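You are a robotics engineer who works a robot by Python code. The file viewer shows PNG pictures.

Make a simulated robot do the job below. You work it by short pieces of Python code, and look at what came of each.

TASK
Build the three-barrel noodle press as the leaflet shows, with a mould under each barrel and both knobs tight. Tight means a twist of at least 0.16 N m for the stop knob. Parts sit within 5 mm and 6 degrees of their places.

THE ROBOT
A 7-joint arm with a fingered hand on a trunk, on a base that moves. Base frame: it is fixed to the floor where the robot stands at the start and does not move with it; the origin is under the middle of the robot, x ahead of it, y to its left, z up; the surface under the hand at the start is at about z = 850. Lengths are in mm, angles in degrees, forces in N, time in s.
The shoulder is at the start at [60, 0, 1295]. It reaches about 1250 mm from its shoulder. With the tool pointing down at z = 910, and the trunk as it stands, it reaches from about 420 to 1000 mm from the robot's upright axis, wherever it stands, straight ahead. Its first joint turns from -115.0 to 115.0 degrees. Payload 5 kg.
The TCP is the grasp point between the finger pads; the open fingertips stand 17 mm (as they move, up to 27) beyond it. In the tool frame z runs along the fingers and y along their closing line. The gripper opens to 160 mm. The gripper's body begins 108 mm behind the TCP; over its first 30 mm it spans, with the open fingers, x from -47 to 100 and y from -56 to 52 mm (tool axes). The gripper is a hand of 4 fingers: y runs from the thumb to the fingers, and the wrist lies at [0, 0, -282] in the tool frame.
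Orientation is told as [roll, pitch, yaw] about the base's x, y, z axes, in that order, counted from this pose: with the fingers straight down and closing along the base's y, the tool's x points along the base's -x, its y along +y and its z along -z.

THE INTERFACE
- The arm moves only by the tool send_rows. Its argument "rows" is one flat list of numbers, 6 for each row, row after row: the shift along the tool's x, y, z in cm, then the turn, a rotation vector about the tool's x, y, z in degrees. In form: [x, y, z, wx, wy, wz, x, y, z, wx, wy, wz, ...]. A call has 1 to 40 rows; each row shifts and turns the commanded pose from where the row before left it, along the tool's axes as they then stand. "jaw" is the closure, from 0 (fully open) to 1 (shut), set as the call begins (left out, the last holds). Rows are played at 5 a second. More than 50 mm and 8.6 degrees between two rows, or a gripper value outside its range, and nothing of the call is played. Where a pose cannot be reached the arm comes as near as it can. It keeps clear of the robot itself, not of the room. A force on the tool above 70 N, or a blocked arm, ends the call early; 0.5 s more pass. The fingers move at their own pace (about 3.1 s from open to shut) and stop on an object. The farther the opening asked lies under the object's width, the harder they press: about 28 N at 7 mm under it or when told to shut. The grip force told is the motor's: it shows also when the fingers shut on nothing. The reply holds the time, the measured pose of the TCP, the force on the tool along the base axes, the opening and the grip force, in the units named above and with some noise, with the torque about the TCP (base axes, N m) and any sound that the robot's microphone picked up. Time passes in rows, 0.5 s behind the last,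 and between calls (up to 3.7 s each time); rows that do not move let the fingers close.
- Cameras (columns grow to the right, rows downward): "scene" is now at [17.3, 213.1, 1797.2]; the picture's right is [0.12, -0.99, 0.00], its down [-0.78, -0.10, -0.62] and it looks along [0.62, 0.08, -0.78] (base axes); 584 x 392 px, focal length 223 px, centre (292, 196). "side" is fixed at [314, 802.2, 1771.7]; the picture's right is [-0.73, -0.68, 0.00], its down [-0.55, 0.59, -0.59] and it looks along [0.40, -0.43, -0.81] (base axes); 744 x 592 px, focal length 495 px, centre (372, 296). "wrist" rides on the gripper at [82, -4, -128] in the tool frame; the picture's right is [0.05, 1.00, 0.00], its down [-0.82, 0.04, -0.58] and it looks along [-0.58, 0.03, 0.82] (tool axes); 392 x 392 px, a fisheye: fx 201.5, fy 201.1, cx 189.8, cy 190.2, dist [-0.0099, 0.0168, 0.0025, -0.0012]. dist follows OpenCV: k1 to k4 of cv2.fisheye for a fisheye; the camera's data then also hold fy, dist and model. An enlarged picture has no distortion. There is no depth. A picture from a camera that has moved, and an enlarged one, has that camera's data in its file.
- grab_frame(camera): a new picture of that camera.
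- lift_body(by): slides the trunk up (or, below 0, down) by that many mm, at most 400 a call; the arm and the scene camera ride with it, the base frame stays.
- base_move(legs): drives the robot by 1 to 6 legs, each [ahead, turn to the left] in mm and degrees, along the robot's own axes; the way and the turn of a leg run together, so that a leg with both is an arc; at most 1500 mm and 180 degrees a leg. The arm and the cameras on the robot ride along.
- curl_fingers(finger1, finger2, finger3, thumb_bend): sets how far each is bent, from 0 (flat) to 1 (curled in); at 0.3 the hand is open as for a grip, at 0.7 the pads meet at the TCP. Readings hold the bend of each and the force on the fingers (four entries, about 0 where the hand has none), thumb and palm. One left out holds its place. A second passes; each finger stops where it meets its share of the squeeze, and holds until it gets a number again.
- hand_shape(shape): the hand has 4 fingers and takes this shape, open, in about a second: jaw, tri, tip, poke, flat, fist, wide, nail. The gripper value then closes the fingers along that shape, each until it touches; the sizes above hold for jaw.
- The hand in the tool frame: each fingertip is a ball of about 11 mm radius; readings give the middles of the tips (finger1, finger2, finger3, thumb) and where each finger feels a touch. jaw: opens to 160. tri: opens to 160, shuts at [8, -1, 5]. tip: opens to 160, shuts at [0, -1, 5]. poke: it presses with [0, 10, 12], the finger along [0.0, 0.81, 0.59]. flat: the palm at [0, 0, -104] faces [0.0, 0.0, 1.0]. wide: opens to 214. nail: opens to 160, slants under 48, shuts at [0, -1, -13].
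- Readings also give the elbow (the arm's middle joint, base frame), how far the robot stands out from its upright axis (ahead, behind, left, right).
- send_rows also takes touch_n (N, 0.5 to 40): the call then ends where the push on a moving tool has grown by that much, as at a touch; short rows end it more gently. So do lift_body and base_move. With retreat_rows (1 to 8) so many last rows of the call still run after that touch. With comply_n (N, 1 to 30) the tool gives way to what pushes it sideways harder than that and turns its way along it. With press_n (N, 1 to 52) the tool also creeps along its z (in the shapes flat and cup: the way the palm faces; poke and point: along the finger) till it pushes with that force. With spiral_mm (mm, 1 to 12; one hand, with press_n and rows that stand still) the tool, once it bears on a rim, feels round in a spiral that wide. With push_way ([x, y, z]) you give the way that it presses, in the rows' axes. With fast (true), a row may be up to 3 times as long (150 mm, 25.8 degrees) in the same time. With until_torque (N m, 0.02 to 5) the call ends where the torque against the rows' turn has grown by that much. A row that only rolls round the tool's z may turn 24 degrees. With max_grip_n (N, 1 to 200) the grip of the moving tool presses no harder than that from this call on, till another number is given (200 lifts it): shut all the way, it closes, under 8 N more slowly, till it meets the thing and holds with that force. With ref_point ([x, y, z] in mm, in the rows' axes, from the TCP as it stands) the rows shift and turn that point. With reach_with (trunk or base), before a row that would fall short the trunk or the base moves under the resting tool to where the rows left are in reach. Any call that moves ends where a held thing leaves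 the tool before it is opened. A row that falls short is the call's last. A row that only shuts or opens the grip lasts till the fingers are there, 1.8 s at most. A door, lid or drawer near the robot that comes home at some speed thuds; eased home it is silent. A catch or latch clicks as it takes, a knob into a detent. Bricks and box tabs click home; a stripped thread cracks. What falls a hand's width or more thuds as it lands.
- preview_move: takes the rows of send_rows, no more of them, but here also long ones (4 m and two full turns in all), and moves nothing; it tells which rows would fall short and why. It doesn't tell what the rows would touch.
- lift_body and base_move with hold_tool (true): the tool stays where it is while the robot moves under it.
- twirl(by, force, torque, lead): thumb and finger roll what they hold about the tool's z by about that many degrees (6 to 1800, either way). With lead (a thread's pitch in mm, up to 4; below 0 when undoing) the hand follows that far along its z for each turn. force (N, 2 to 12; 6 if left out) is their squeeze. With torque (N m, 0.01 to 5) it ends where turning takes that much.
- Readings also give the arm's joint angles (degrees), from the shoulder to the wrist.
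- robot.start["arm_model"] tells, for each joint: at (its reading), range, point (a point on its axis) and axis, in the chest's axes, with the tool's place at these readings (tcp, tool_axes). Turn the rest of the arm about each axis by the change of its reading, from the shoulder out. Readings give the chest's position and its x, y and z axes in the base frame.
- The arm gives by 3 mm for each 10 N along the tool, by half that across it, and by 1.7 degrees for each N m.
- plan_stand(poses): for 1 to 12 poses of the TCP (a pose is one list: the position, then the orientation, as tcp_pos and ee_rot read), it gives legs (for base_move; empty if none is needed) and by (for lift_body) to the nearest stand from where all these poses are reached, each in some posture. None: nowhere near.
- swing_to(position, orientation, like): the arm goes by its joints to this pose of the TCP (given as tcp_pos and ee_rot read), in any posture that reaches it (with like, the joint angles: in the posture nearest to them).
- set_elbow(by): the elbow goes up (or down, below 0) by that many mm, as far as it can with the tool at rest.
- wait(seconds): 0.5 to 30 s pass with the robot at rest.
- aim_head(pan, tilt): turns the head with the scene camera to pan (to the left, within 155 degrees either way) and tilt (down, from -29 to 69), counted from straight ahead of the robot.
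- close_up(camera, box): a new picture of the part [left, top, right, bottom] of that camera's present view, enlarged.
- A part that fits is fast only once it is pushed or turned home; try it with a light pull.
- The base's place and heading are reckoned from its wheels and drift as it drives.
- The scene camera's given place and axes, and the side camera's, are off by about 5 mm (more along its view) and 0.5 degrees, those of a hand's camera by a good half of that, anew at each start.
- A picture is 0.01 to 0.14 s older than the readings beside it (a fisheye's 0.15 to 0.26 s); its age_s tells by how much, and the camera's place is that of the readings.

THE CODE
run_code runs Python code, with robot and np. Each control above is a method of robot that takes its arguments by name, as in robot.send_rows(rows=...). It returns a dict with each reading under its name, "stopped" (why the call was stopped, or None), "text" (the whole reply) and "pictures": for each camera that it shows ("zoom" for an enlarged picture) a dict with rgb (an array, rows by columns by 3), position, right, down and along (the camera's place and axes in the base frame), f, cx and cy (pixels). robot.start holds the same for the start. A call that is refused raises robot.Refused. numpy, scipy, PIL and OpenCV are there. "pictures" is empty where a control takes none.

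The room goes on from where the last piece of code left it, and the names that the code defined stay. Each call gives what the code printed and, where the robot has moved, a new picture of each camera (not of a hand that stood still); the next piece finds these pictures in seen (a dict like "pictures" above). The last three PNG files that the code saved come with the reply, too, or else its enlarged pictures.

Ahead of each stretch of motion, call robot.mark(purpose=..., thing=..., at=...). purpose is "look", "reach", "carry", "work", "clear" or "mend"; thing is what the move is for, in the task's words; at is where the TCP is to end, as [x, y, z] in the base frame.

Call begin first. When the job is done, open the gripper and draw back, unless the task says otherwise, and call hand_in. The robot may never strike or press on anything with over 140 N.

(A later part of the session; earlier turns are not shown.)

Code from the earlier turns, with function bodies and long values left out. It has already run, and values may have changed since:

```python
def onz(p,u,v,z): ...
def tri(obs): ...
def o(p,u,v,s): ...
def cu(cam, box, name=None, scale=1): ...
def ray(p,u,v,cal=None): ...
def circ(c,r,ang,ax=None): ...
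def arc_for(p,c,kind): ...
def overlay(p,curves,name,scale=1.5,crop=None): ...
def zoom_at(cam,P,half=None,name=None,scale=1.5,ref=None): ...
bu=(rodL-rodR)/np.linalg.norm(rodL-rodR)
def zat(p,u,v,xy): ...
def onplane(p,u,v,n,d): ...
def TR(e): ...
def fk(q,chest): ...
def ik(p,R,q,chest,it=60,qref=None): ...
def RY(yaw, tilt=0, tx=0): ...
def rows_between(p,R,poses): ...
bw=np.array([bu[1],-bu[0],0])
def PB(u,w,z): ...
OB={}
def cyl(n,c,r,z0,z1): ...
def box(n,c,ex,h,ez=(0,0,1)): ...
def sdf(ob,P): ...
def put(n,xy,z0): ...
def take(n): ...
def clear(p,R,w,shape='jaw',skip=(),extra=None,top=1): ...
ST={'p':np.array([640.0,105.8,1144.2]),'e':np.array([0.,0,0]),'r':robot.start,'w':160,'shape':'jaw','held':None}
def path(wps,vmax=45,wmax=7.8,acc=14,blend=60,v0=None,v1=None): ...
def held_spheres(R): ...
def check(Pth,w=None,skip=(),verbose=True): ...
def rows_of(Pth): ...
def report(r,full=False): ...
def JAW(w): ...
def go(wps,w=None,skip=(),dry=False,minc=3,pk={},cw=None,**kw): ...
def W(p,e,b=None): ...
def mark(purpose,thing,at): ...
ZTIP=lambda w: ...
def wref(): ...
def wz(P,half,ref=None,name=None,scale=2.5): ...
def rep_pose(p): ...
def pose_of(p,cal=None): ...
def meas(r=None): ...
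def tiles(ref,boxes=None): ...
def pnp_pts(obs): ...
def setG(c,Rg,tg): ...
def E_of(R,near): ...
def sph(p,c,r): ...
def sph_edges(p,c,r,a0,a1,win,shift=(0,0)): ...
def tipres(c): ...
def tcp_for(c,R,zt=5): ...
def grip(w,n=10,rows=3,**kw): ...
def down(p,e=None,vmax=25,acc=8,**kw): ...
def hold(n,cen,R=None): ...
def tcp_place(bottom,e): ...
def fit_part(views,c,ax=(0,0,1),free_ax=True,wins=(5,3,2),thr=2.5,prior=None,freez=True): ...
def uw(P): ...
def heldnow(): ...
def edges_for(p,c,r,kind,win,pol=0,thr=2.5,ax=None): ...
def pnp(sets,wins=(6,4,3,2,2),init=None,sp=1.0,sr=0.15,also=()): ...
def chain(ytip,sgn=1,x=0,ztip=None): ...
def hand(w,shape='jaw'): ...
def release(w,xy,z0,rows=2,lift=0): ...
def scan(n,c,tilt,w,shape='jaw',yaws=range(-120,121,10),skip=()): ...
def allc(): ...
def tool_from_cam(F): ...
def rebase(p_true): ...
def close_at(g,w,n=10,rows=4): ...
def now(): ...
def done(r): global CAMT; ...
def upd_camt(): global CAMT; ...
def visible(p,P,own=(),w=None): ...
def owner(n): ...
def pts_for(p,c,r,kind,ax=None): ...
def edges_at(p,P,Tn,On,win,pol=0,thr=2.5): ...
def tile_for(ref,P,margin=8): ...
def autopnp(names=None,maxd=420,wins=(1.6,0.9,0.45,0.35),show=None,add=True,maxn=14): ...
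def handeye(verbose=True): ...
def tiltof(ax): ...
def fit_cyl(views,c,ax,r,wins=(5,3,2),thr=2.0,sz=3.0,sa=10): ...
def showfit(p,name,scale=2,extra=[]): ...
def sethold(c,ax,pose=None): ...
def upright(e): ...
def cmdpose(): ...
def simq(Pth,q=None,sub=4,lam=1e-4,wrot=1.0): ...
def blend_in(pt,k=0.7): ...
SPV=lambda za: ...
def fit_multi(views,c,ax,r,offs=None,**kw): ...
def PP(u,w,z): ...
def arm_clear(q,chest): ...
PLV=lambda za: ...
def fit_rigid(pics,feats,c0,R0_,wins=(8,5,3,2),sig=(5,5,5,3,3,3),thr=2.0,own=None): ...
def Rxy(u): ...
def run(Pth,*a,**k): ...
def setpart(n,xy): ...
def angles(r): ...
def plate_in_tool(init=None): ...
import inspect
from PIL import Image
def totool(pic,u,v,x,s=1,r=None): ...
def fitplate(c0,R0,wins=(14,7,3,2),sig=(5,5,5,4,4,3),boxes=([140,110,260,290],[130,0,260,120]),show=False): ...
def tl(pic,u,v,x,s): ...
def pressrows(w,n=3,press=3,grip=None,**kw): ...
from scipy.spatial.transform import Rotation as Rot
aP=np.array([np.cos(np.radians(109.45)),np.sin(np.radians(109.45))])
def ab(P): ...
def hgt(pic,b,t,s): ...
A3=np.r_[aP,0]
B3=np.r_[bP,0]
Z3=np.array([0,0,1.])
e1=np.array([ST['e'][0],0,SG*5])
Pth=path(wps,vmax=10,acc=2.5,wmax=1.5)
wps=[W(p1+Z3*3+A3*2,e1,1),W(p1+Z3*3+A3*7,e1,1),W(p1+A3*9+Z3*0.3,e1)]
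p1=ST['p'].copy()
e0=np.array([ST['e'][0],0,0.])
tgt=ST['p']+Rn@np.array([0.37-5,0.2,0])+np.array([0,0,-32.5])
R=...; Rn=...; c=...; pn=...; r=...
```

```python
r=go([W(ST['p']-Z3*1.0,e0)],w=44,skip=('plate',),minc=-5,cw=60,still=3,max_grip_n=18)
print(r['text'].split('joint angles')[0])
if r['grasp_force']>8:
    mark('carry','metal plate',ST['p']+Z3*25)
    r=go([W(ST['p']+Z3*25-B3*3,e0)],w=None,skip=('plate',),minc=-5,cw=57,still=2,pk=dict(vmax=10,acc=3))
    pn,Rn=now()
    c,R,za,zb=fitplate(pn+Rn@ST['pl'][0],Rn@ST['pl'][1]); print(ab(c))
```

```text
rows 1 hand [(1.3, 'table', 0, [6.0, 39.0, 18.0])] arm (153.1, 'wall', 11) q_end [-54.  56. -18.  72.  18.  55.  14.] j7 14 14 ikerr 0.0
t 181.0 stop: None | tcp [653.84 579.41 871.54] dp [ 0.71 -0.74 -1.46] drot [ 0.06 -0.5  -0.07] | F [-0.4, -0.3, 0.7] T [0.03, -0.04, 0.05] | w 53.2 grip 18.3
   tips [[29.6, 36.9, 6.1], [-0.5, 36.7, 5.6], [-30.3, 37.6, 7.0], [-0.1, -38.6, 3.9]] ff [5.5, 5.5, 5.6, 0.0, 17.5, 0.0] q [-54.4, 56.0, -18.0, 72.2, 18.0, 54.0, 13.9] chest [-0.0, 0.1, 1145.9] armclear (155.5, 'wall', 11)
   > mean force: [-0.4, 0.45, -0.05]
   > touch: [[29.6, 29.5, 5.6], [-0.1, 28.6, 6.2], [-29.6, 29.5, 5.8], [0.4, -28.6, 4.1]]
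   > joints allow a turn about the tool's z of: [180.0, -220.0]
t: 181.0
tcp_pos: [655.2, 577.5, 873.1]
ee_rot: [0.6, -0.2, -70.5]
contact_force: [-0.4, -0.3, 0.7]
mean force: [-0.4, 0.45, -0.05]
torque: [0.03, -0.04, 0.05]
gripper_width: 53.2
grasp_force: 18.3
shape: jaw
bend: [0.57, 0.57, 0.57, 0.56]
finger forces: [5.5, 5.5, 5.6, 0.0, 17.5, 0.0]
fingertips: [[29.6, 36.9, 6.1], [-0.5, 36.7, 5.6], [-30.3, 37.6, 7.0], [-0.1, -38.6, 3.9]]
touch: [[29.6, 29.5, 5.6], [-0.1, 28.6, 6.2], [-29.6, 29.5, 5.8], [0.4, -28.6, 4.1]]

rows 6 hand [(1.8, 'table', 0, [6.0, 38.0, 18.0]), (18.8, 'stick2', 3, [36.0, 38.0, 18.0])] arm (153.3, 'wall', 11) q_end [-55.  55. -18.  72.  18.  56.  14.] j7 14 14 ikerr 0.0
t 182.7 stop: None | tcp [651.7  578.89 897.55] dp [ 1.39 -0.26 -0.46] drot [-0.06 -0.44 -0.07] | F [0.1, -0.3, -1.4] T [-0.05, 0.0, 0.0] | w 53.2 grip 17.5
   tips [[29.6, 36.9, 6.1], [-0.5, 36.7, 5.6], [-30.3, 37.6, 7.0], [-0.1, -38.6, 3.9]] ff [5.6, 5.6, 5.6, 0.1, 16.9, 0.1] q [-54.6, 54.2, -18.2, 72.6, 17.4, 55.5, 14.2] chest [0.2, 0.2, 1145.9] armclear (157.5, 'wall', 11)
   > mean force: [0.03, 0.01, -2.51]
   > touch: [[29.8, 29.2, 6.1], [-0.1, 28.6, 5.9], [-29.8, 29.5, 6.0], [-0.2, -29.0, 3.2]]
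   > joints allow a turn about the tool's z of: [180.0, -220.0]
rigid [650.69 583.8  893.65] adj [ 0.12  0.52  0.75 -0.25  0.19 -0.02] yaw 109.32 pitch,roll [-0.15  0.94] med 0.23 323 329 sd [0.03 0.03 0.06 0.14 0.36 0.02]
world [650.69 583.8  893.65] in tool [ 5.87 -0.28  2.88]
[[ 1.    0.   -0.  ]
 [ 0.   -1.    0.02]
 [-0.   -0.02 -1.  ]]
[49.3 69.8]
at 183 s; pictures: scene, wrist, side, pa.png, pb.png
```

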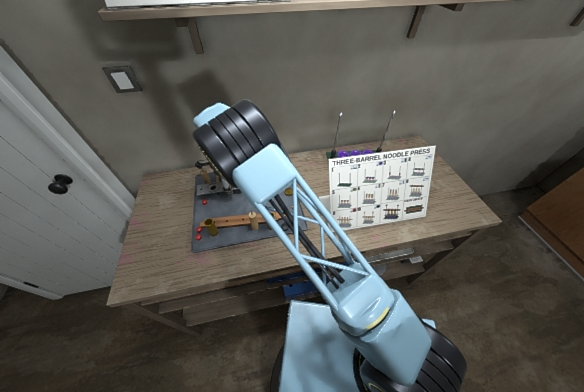

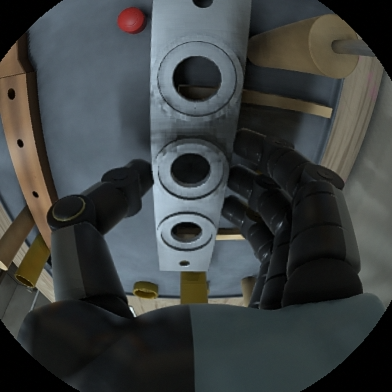

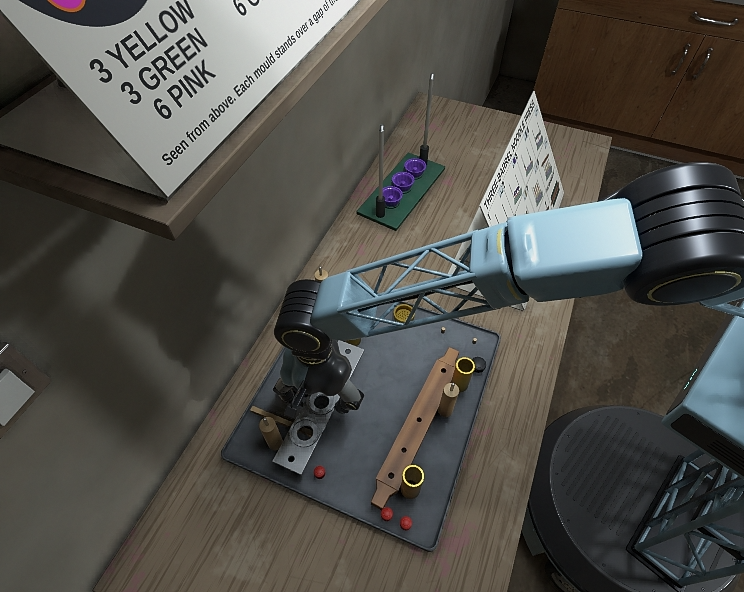

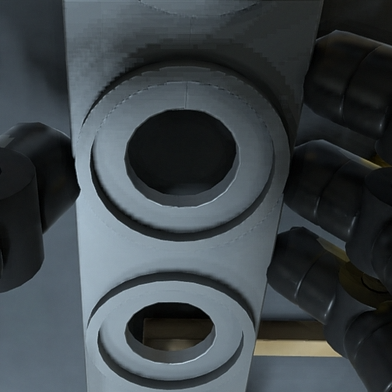

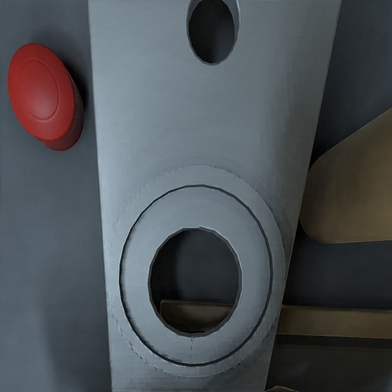

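```python
def sdist(P,skip=()):
    out=[]
    for n,ob in OB.items():
        if n in skip: continue
        if ob[0]=='b':
            q=np.abs((P-ob[1])@ob[2])-ob[3]; d=np.linalg.norm(np.maximum(q,0),axis=1)+np.minimum(q.max(1),0)
        elif ob[0]=='c':
            q=np.c_[np.linalg.norm(P[:,:2]-ob[1],axis=1)-ob[2],np.abs(P[:,2]-(ob[3]+ob[4])/2)-(ob[4]-ob[3])/2]; d=np.linalg.norm(np.maximum(q,0),axis=1)+np.minimum(q.max(1),0)
        else: continue
        out.append((round(float(d.min()),1),n))
    return sorted(out)
print(set(o_[0] for o_ in OB.values()), type(Pth[0]), Pth[0])
def heldcheck(Pth,pts,skip=()):
    best={}
    prev=(ST['p'],ST['e'])
    for i,(p,e) in enumerate([(x[0],x[1]) if len(x)==2 else (x[:3],x[3:6]) for x in Pth]):
        for s in (0.33,0.66,1):
            pp=prev[0]+(np.array(p)-prev[0])*s; ee=np.array(prev[1])+(np.array(e)-np.array(prev[1]))*s
            for d,n in sdist(pts@RY(*ee).T+pp,skip)[:3]:
                if n not in best or d<best[n][0]: best[n]=(d,i)
        prev=(np.array(p),np.array(e))
    print('held',sorted([(v,k) for k,v in best.items()])[:5])
gx,gy,gz=np.meshgrid(np.linspace(-135,135,55),np.linspace(-28.5,28.5,7),[-6,4.2]); PLP=np.c_[gx.ravel(),gy.ravel(),gz.ravel()]@ST['pl'][1].T+ST['pl'][0]
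OB.pop('plate',None)
eP=np.array([-78.45,0,0.])
def tcp_plate(cw,e): return cw-RY(*e)@ST['pl'][0]
hov=tcp_plate(PB(0,0,1128+6+9),eP); print(hov)
p0=ST['p'].copy()
wps=[W(p0+Z3*100-B3*14,e0,50),W(np.array([770,330,1125.]),(-76,0,0),120),W(hov+np.r_[bu[:2]*35,0]-np.r_[bw[:2],0]*45+Z3*4,eP,35),W(hov,eP)]
pk=dict(vmax=40,acc=9)
Pth=path(wps,**pk); heldcheck(Pth,PLP)
go(wps,w=None,dry=True,cw=57,pk=pk)
```

```text
{'c', 'b'} <class 'numpy.ndarray'> [599.84 514.27 870.84 -70.6    0.    -2.  ]
[ 951.17   -6.63 1145.88]
held [((9.0, 23), 'rodL'), ((9.0, 23), 'rodR'), ((13.0, 0), 'plC'), ((17.2, 1), 'barA'), ((25.7, 0), 'stick1')]
rows 24 hand [(6.1, 'rodL', 18, [30.0, 39.0, 6.0]), (23.7, 'stick2', 0, [36.0, 38.0, 18.0]), (31.6, 'shelf', 20, [0.0, 0.0, -282.0]), (42.6, 'plC', 2, [30.0, 56.0, -26.0])] arm (15.4, 'shelf', 9) q_end [ -7.  55. -24.  39.  19.  89. -19.] j7 -19 15 ikerr 0.0
at 183 s; pictures: scene, wrist, side
```

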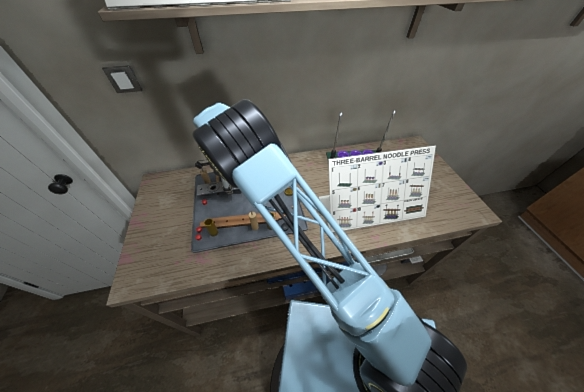

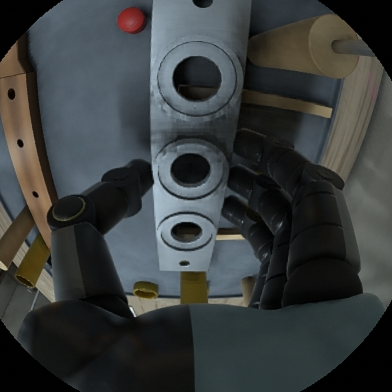

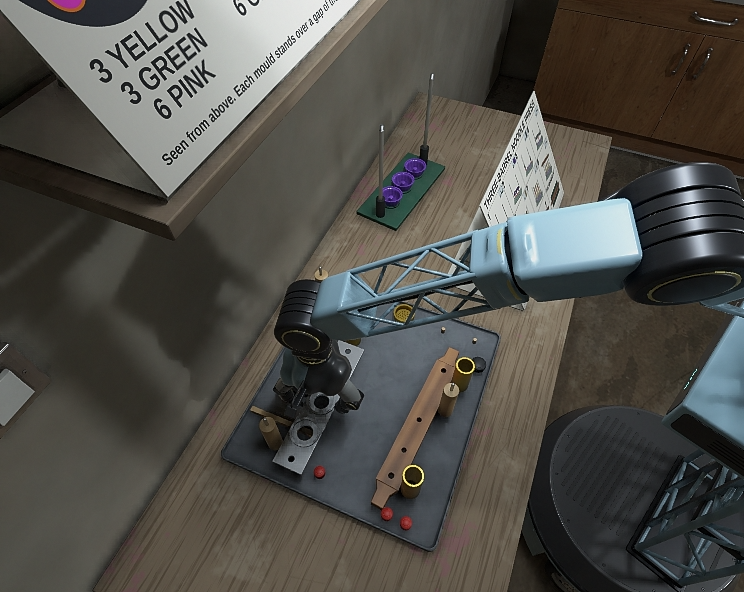

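```python
U3=np.r_[bu[:2],0]; W3=np.r_[bw[:2],0]
wps=[W(p0+Z3*100-B3*14,e0,50),W(np.array([755,330,1125.]),(-76,0,0),120),W(hov+U3*25-W3*62+Z3*3,eP,40),W(hov,eP)]
Pth=path(wps,**pk); heldcheck(Pth,PLP)
mark('carry','metal plate',hov)
r=go(wps,w=None,cw=57,pk=pk,still=3,minc=8)
pn,Rn=now()
c,R,za,zb=fitplate(pn+Rn@ST['pl'][0],Rn@ST['pl'][1])
```

```text
held [((9.0, 22), 'rodL'), ((9.0, 22), 'rodR'), ((13.0, 0), 'plC'), ((17.3, 0), 'barA'), ((25.8, 0), 'stick1')]
rows 24 hand [(19.0, 'rodL', 18, [30.0, 46.0, -5.0]), (23.7, 'stick2', 0, [36.0, 38.0, 18.0]), (32.4, 'shelf', 20, [0.0, 0.0, -282.0]), (42.6, 'plC', 2, [30.0, 56.0, -26.0])] arm (17.7, 'shelf', 9) q_end [ -7.  55. -24.  39.  20.  89. -19.] j7 -20 15 ikerr 0.0
t 188.2 stop: None | tcp [ 950.69   -7.45 1145.72] dp [-0.48 -0.82 -0.16] drot [ 0.13 -0.26  0.28] | F [-0.5, 0.0, -2.2] T [-0.02, -0.02, 0.02] | w 53.3 grip 17.6
   tips [[29.6, 36.9, 6.1], [-0.5, 36.7, 5.6], [-30.3, 37.6, 7.0], [-0.1, -38.6, 3.9]] ff [5.5, 5.4, 5.4, 0.0, 16.5, 0.0] q [-7.2, 55.2, -24.3, 38.3, 19.9, 88.6, -19.5] chest [-1.1, 0.8, 1143.3] armclear (25.8, 'shelf', 8)
   > mean force: [0.18, -0.02, -2.43]
   > touch: [[30.5, 28.9, 6.9], [0.5, 28.8, 5.8], [-30.0, 28.4, 5.7], [-0.9, -28.9, 4.4]]
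   > joints allow a turn about the tool's z of: [200.0, -160.0]
rigid [ 950.07   -2.37 1141.88] adj [ 0.12  0.09 -0.28 -0.23  0.1   0.01] yaw 101.89 pitch,roll [-0.18  1.25] med 0.21 313 330 sd [0.03 0.03 0.05 0.09 0.36 0.02]
world [ 950.07   -2.37 1141.88] in tool [ 5.94 -0.15  3.17]
[[ 1.    0.    0.  ]
 [ 0.   -1.    0.03]
 [ 0.   -0.03 -1.  ]]
at 188 s; pictures: scene, wrist, side, pa.png, pb.png
```

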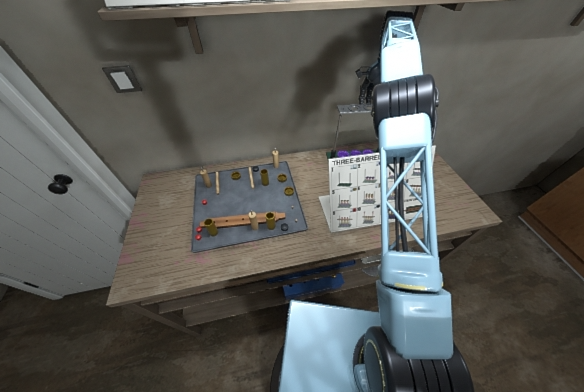

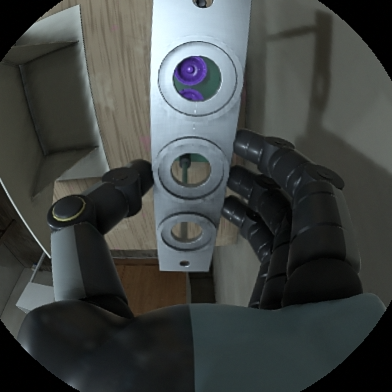

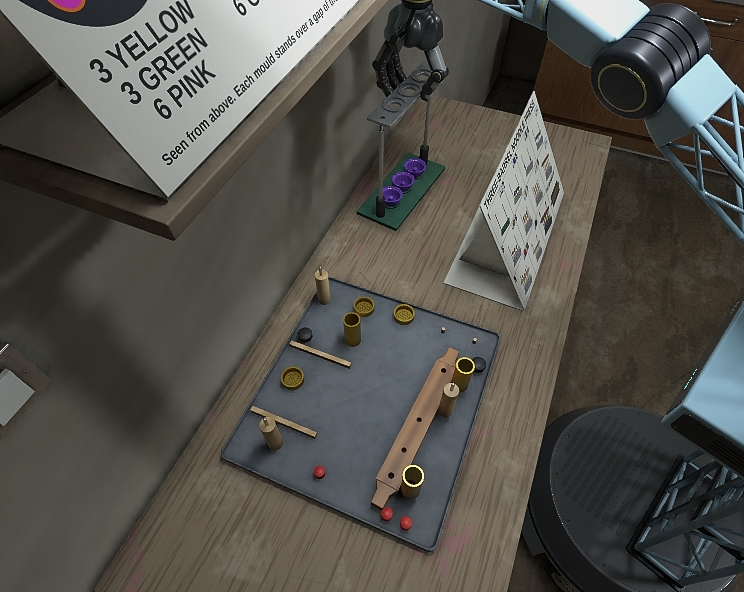

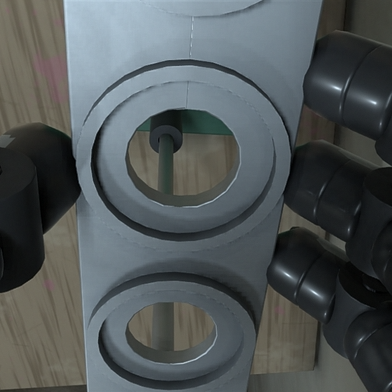

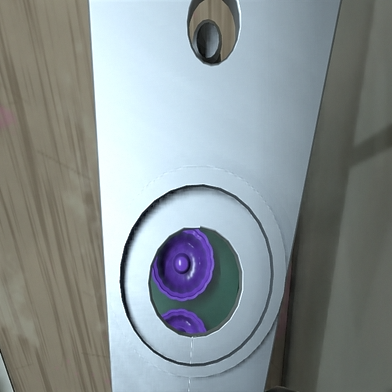

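```python
rL=np.array([926.0,115.2]); rR=np.array([973.4,-117.1])
zl=cu('wrist',[182,0,222,40],'l.png',1.0)
zr=cu('wrist',[155,205,215,275],'r.png',1.0)
def rodcurves(xy): return [circ(np.r_[xy,1128],3),circ(np.r_[xy,1127],4),circ(np.r_[xy,1116],5)]
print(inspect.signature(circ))
hL=c+R@np.array([118.4,0,0]); hR=c+R@np.array([-118.4,0,0]); print(hL,hR)
zs1=zoom_at('side',np.r_[rL,1132],half=14,name='sl.png',scale=1)
zs2=zoom_at('side',np.r_[rR,1132],half=14,name='sr.png',scale=1)
zc1=zoom_at('scene',np.r_[rL,1132],half=10,name='cl.png',scale=1)
ims=[Image.fromarray(z['rgb']) for z in (zl,zr,zs1,zs2,zc1)]
print([i.size for i in ims])
def montage(ims,name,h=600):
    ims=[i.resize((int(i.size[0]*h/i.size[1]),h),Image.LANCZOS) for i in ims]
    M=Image.new('RGB',(sum(i.size[0] for i in ims),h)); x=0
    for i in ims: M.paste(i,(x,0)); x+=i.size[0]
    M.save(name)
montage(ims[:2],'m1.png',784); montage(ims[2:4],'m2.png',592); montage(ims[4:],'m3.png',588)
```

```text
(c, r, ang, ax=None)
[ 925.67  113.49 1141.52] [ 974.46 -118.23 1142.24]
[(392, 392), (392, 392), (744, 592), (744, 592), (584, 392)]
at 188 s; pictures: m1.png, m2.png, m3.png
```

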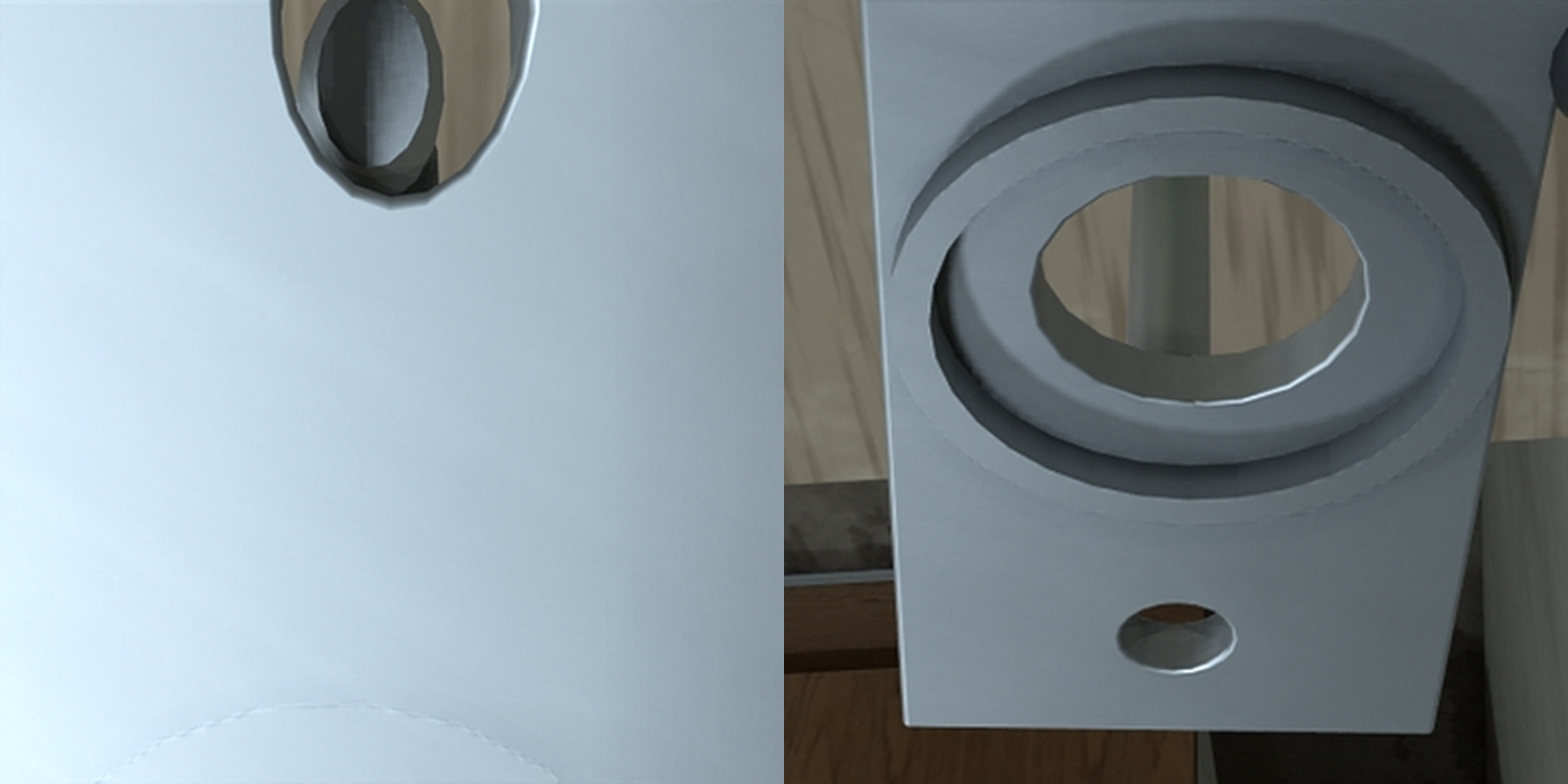

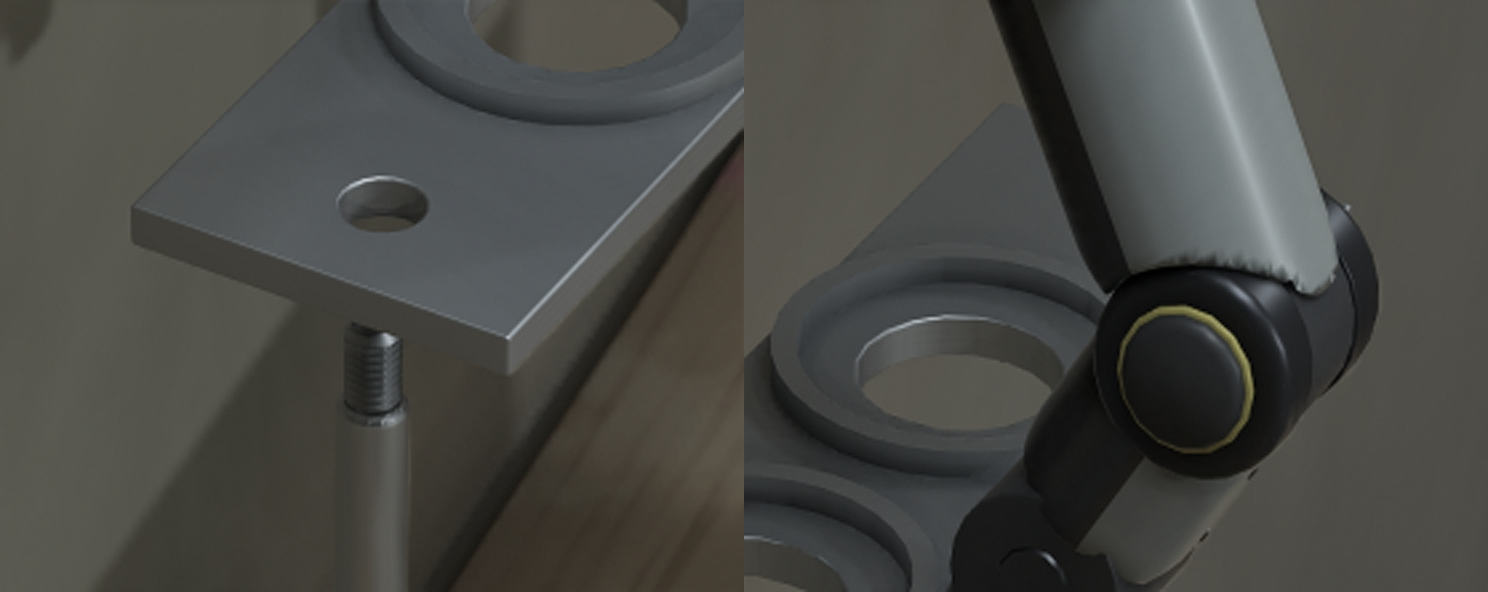

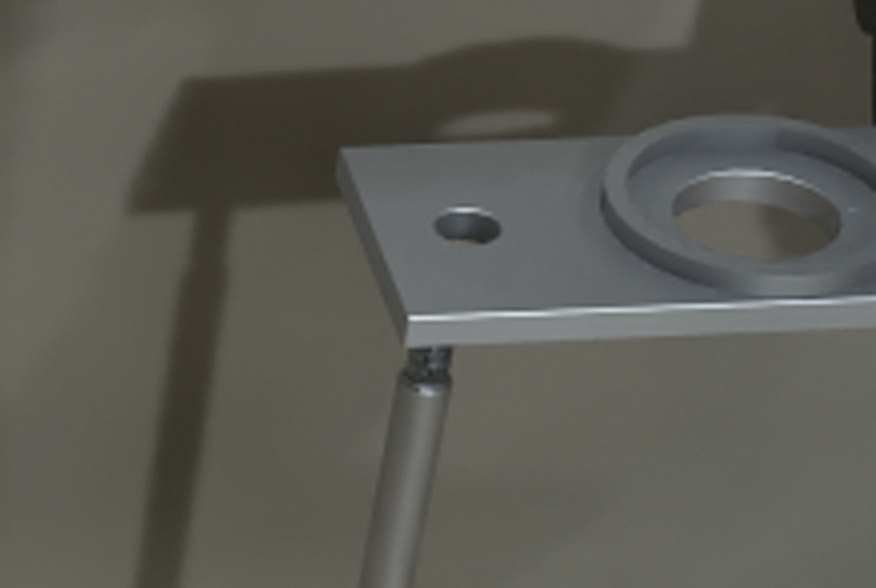

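```python
tL=onz(zl,374/2,78/2,1128); print('left tip',tL,'hole',hL,'du,dw',(tL-hL)@U3,(tL-hL)@W3)
print('tip width',np.linalg.norm(onz(zl,318/2,78/2,1128)-onz(zl,430/2,78/2,1128)))
def rodw(pic,u,v,u0):
    O,d=ray(pic,u,v); t=((u0-O)@U3)/(d@U3); return O+t*d
for u,v in [(387,185),(385,340)]:
    P=rodw(zr,u/2,v/2,hR); print('right rod',P,'dw',(P-hR)@W3)
# side and scene: hole top centre versus shoulder centre
Hs=tri([o(zs1,383,204,1),o(zc1,467,226,1.5)]); Ss=tri([o(zs1,374,412,1),o(zc1,427,382,1.5)]); print(Hs,Ss)
```

```text
left tip [ 924.67  115.51 1128.  ] hole [ 925.67  113.49 1141.52] du,dw 2.1760429092024856 -0.5762429134276202
tip width 5.910050955253277
right rod [ 973.   -118.52 1075.86] dw -1.4939037698663526
right rod [ 973.18 -118.49 1102.08] dw -1.3069388033652853
(array([ 926.88,  112.35, 1144.5 ]), [0.2, 0.2]) (array([ 926.18,  114.36, 1114.03]), [0.5, 0.5])
at 188 s; pictures: none, as the robot has not moved
```

```python
p1=ST['p'].copy(); eP=ST['e']+np.array([-0.19,0,0]); q1=p1+U3*2.1-W3*0.85
mark('carry','metal plate',q1-Z3*225)
r=go([W(q1-Z3*3,eP,1),W(q1-Z3*16,eP)],w=None,cw=57,pk=dict(vmax=4,acc=2),still=2,minc=3,touch_n=3)
pn,Rn=now()
c,R,za,zb=fitplate(pn+Rn@ST['pl'][0],Rn@ST['pl'][1])
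zl=cu('wrist',[182,0,222,40],'l.png',1.0)
zr=cu('wrist',[165,240,205,280],'r.png',1.0)
zs1=zoom_at('side',np.r_[rL,1125],half=14,name='sl.png',scale=1)
montage([Image.fromarray(z['rgb']) for z in (zl,zr)],'m1.png',784)
```

```text
rows 6 hand [(34.4, 'shelf', 0, [0.0, 0.0, -282.0]), (42.0, 'wall', 2, [30.0, 62.0, -56.0])] arm (28.2, 'shelf', 8) q_end [ -8.  55. -24.  41.  20.  87. -19.] j7 -19 -19 ikerr 0.0
t 190.0 stop: None | tcp [ 948.76   -5.93 1129.23] dp [-1.16 -1.19 -0.65] drot [ 0.03 -0.28 -0.13] | F [-0.2, 0.2, -2.6] T [-0.04, 0.03, -0.01] | w 53.3 grip 17.7
   tips [[29.6, 36.9, 6.1], [-0.5, 36.7, 5.6], [-30.3, 37.6, 7.0], [-0.1, -38.6, 3.9]] ff [5.5, 5.4, 5.5, 0.0, 16.4, 0.0] q [-7.8, 55.0, -24.3, 40.8, 19.8, 86.5, -19.2] chest [-1.0, 0.8, 1143.3] armclear (37.1, 'shelf', 8)
   > mean force: [-0.08, -0.02, -2.27]
   > touch: [[28.9, 29.1, 5.4], [0.1, 28.5, 6.1], [-30.0, 28.9, 5.8], [-0.4, -29.1, 3.6]]
   > joints allow a turn about the tool's z of: [200.0, -160.0]
rigid [ 950.28    0.35 1127.4 ] adj [-0.01  0.01  0.03  0.02 -0.11 -0.01] yaw 101.38 pitch,roll [-0.24  1.11] med 0.2 315 330 sd [0.03 0.03 0.05 0.09 0.36 0.02]
world [ 950.28    0.35 1127.4 ] in tool [ 5.94 -0.16  3.13]
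[[ 1.    0.    0.  ]
 [ 0.   -1.    0.02]
 [ 0.   -0.02 -1.  ]]
at 190 s; pictures: scene, wrist, side, r.png, sl.png, m1.png
```

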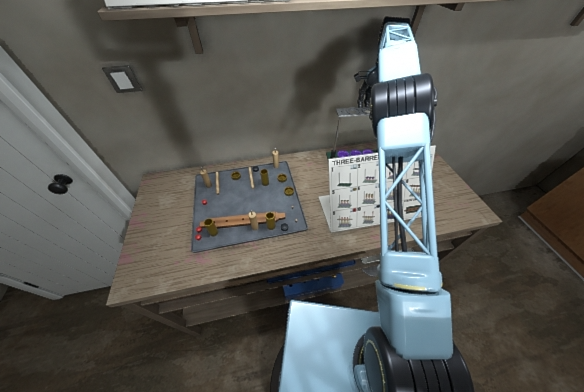

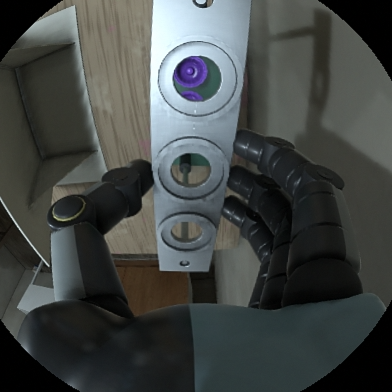

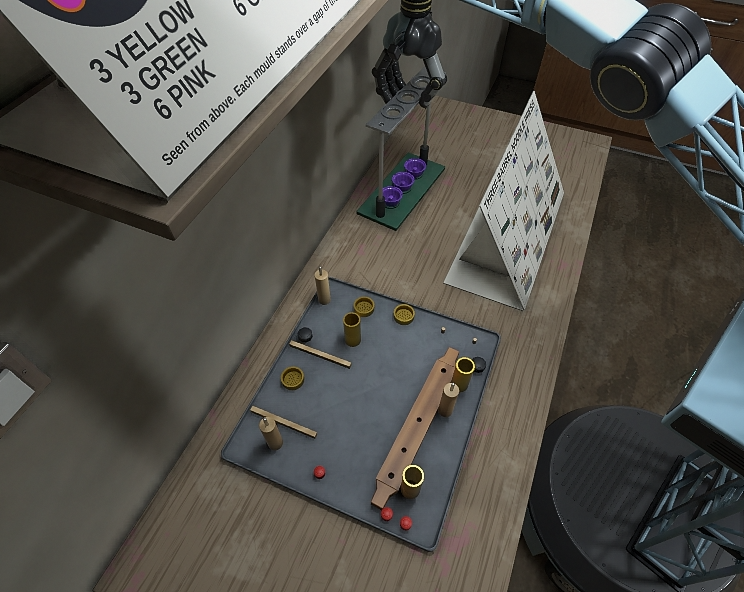

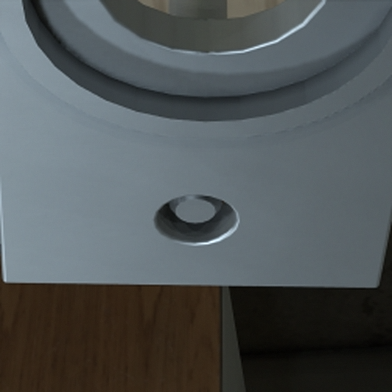

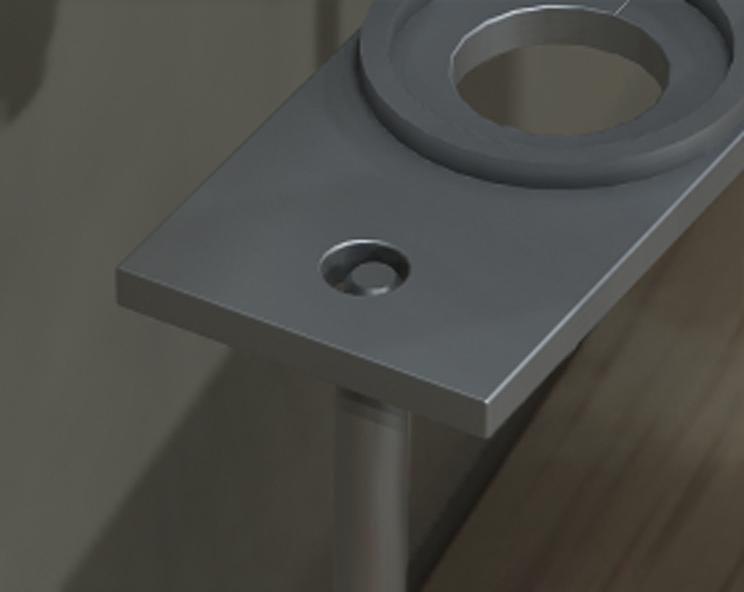

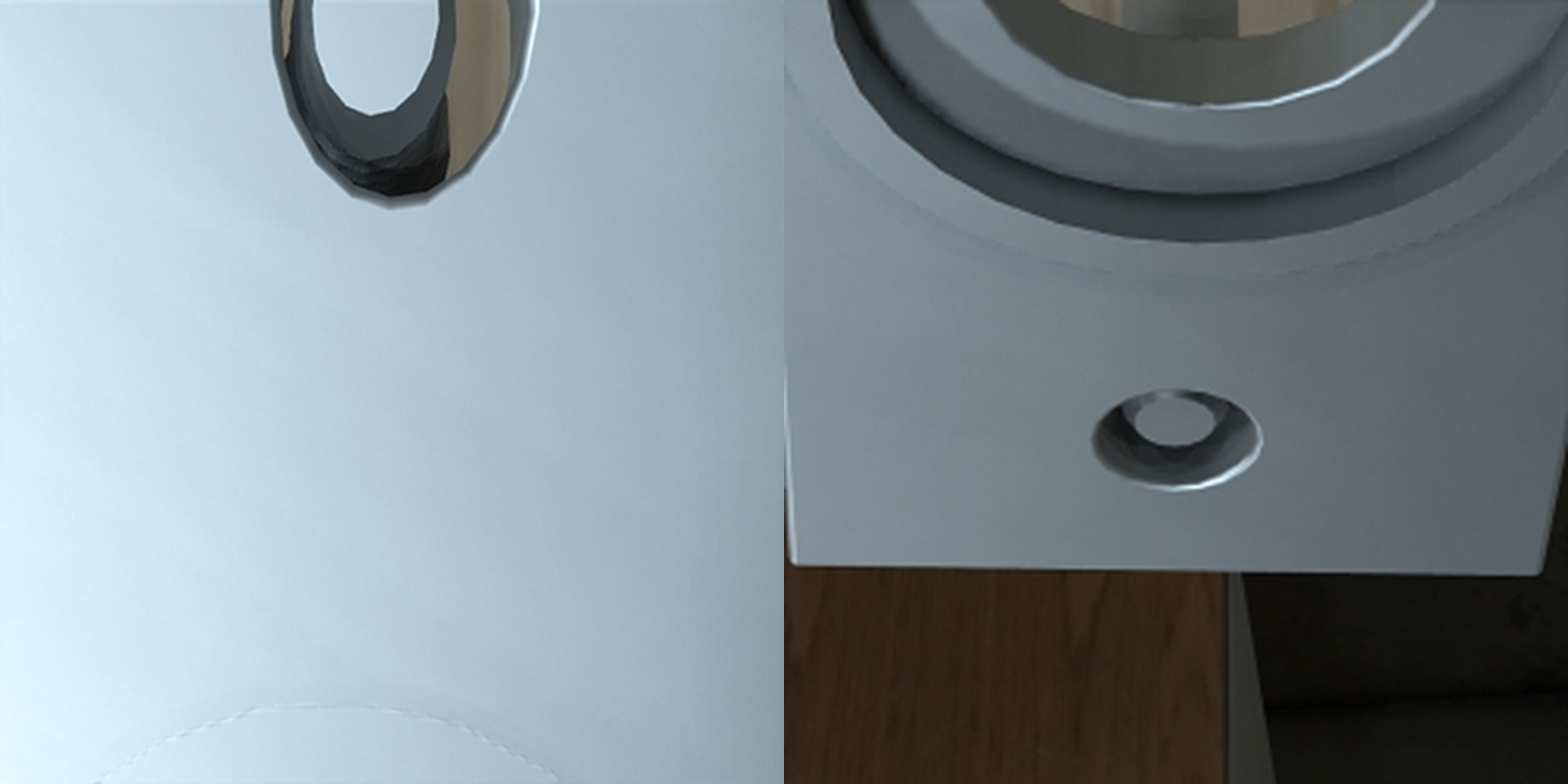

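```python
p1=ST['p'].copy(); eP=ST['e']+np.array([0.22,0,0]); q1=p1-W3*0.65
r=go([W(q1-Z3*2,eP,1),W(q1-Z3*26,eP)],w=None,cw=57,pk=dict(vmax=4,acc=2),still=2,minc=3,touch_n=3)
zl=cu('wrist',[170,0,230,60],'l.png',1.0)
zr=cu('wrist',[160,235,210,285],'r.png',1.0)
montage([Image.fromarray(z['rgb']) for z in (zl,zr)],'m1.png',600)
```

```text
rows 9 hand [(42.1, 'wall', 0, [30.0, 62.0, -56.0])] arm (39.6, 'shelf', 8) q_end [ -8.  55. -24.  44.  20.  84. -20.] j7 -20 -19 ikerr 0.0
t 192.4 stop: None | tcp [ 947.99   -6.1  1102.83] dp [-1.28 -1.23 -1.05] drot [ 0.06 -0.38  0.25] | F [-0.1, 0.9, -1.9] T [-0.06, 0.01, 0.01] | w 53.3 grip 18.0
   tips [[29.6, 36.9, 6.1], [-0.5, 36.7, 5.6], [-30.3, 37.6, 7.0], [-0.1, -38.6, 3.9]] ff [5.5, 5.6, 5.5, 0.0, 16.5, 0.0] q [-8.4, 54.9, -23.9, 44.3, 19.6, 83.2, -20.2] chest [-1.1, 0.8, 1143.3] armclear (56.2, 'shelf', 8)
   > mean force: [-0.25, -0.25, -2.47]
   > touch: [[29.6, 29.8, 6.0], [0.2, 28.9, 6.1], [-30.0, 29.2, 5.9], [0.2, -29.1, 4.0]]
   > joints allow a turn about the tool's z of: [200.0, -160.0]
at 192 s; pictures: scene, wrist, side, l.png, r.png, m1.png
```

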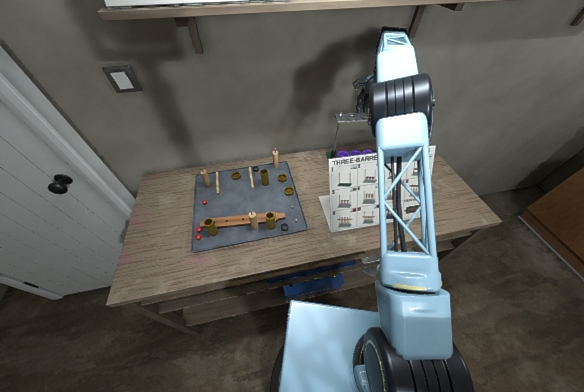

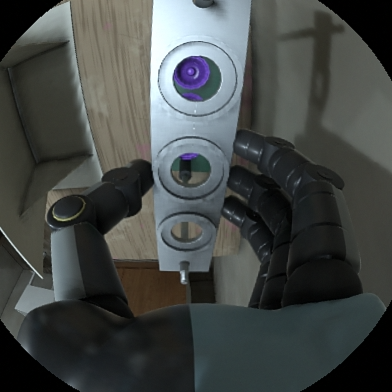

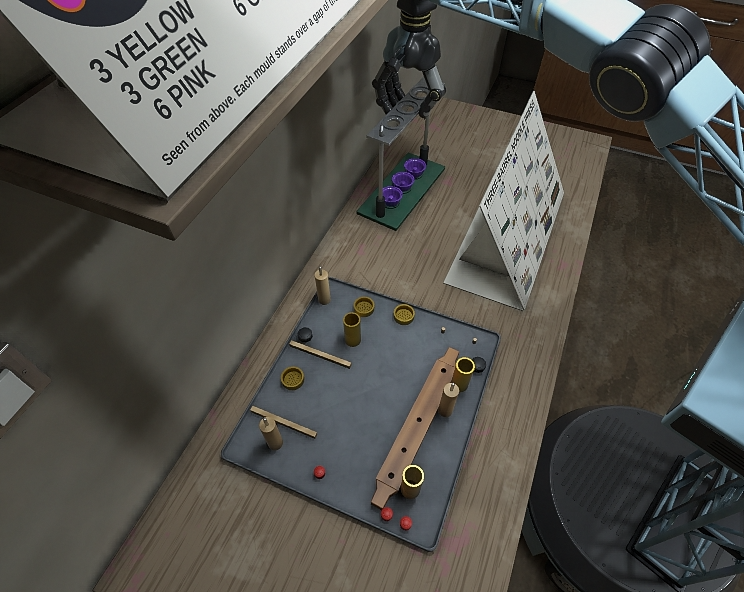

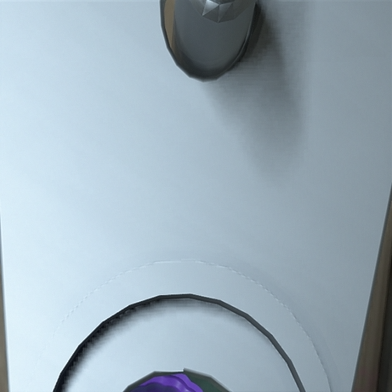

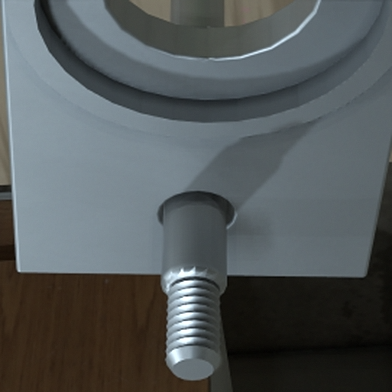

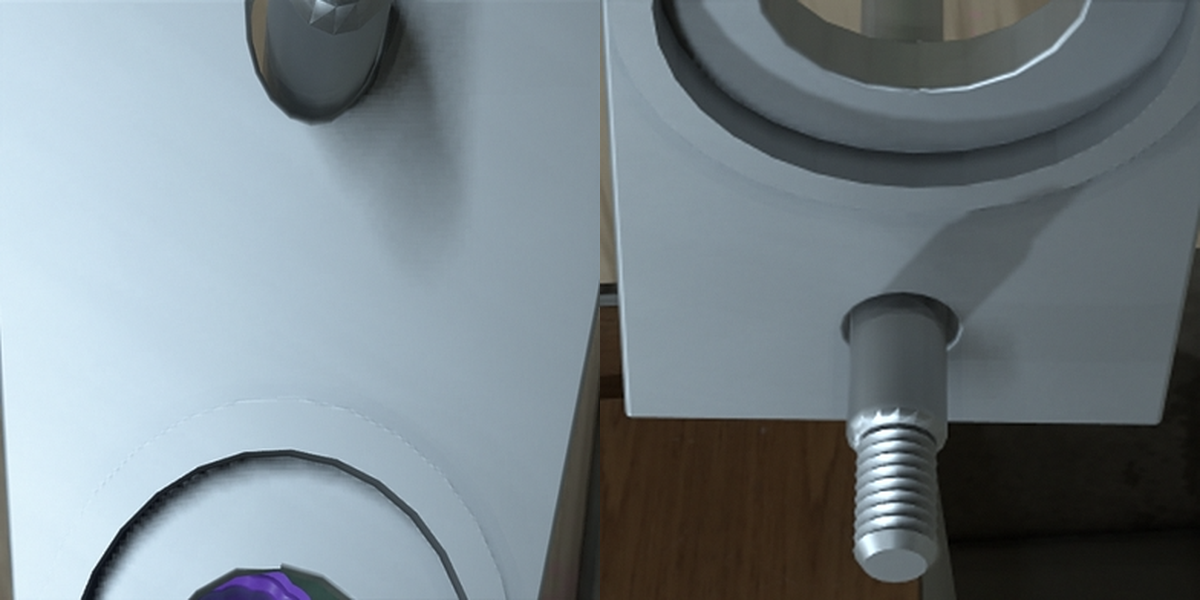

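```python
p1=ST['p'].copy(); eP=ST['e']+np.array([-0.1,0,0])
r=go([W(p1-Z3*168,eP)],w=None,cw=57,pk=dict(vmax=16,acc=5),minc=3,comply_n=2,still=0)
pm=meas()[0]; print(pm, ST['p'], ST['e'])
if r['stopped'] is None:
    r=go([W(ST['p']-Z3*(pm[2]-918),ST['e'])],w=None,cw=57,pk=dict(vmax=4,acc=2),minc=-10,touch_n=4)
    print(r['text'].split('joint angles')[0])
zs1=zoom_at('side',PB(0,0,915),half=55,name='sl.png',scale=1.5)
```

```text
rows 14 hand [(8.7, 'rodL', 8, [88.0, -4.0, -140.0]), (42.7, 'wall', 0, [30.0, 62.0, -56.0])] arm (60.6, 'shelf', 7) q_end [ -9.  61. -23.  54.  21.  68. -22.] j7 -22 -20 ikerr 0.0
t 195.6 stop: None | tcp [949.82  -6.56 937.43] dp [-1. -1. -1.] drot [ 0.06 -0.38  0.15] | F [-1.2, -0.8, -2.1] T [0.01, -0.01, -0.01] | w 53.2 grip 18.2
   tips [[29.6, 36.9, 6.1], [-0.5, 36.7, 5.6], [-30.3, 37.6, 7.0], [-0.1, -38.6, 3.9]] ff [5.5, 5.4, 5.4, 0.1, 16.9, 0.0] q [-8.7, 60.5, -21.2, 54.4, 19.8, 67.7, -21.6] chest [-1.1, 0.8, 1143.3] armclear (73.0, 'wall', 13)
   > touch: [[30.1, 28.8, 5.8], [0.0, 28.7, 5.4], [-29.8, 29.1, 5.5], [-0.6, -29.0, 4.1]]
   > joints allow a turn about the tool's z of: [210.0, -170.0]
[949.82  -6.56 937.43] [950.82  -5.56 938.43] [-78.42   0.     0.  ]
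rows 7 hand [(9.5, 'rodL', 0, [88.0, -4.0, -140.0])] arm (70.9, 'wall', 13) q_end [ -9.  62. -21.  54.  20.  67. -21.] j7 -21 -21 ikerr 0.0
t 197.4 stop: stopped in row 6: the force on the tool changed by as much as was asked; the commanded pose now lies on the row's line, as far along as the tool got | tcp [950.09  -5.14 923.33] dp [-1. -1. -1.] drot [ 0.15 -0.36  0.15] | F [-0.5, -0.4, -1.2] T [0.04, 0.0, -0.01] | w 53.3 grip 17.5
   tips [[29.6, 36.9, 6.1], [-0.5, 36.7, 5.6], [-30.3, 37.6, 7.0], [-0.1, -38.6, 3.9]] ff [5.7, 5.5, 5.4, 0.0, 17.6, 0.1] q [-8.6, 61.1, -20.8, 54.7, 19.9, 66.7, -21.7] chest [-1.2, 0.8, 1143.2] armclear (72.9, 'wall', 13)
   > touch: [[29.4, 29.4, 6.8], [0.0, 29.7, 6.5], [-30.4, 28.7, 5.4], [0.5, -29.7, 3.9]]
   > joints allow a turn about the tool's z of: [210.0, -170.0]
   > stopped in row 6: the force on the tool changed by as much as was asked; the commanded pose now lies on the row's line, as far along as the tool got
t: 197.4
tcp_pos: [953.1, -6.1, 926.1]
ee_rot: [0.5, 0.0, -78.1]
contact_force: [-0.5, -0.4, -1.2]
torque: [0.04, 0.0, -0.01]
gripper_width: 53.3
grasp_force: 17.5
shape: jaw
bend: [0.57, 0.57, 0.57, 0.57]
finger forces: [5.7, 5.5, 5.4, 0.0, 17.6, 0.1]
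fingertips: [[29.6, 36.9, 6.1], [-0.5, 36.7, 5.6], [-30.3, 37.6, 7.0], [-0.1, -38.6, 3.9]]
touch: [[29.4, 29.4, 6.8], [0.0, 29.7, 6.5], [-30.4, 28.7, 5.4], [0.5, -29.7, 3.9]]
at 197 s; pictures: scene, wrist, side, sl.png
```

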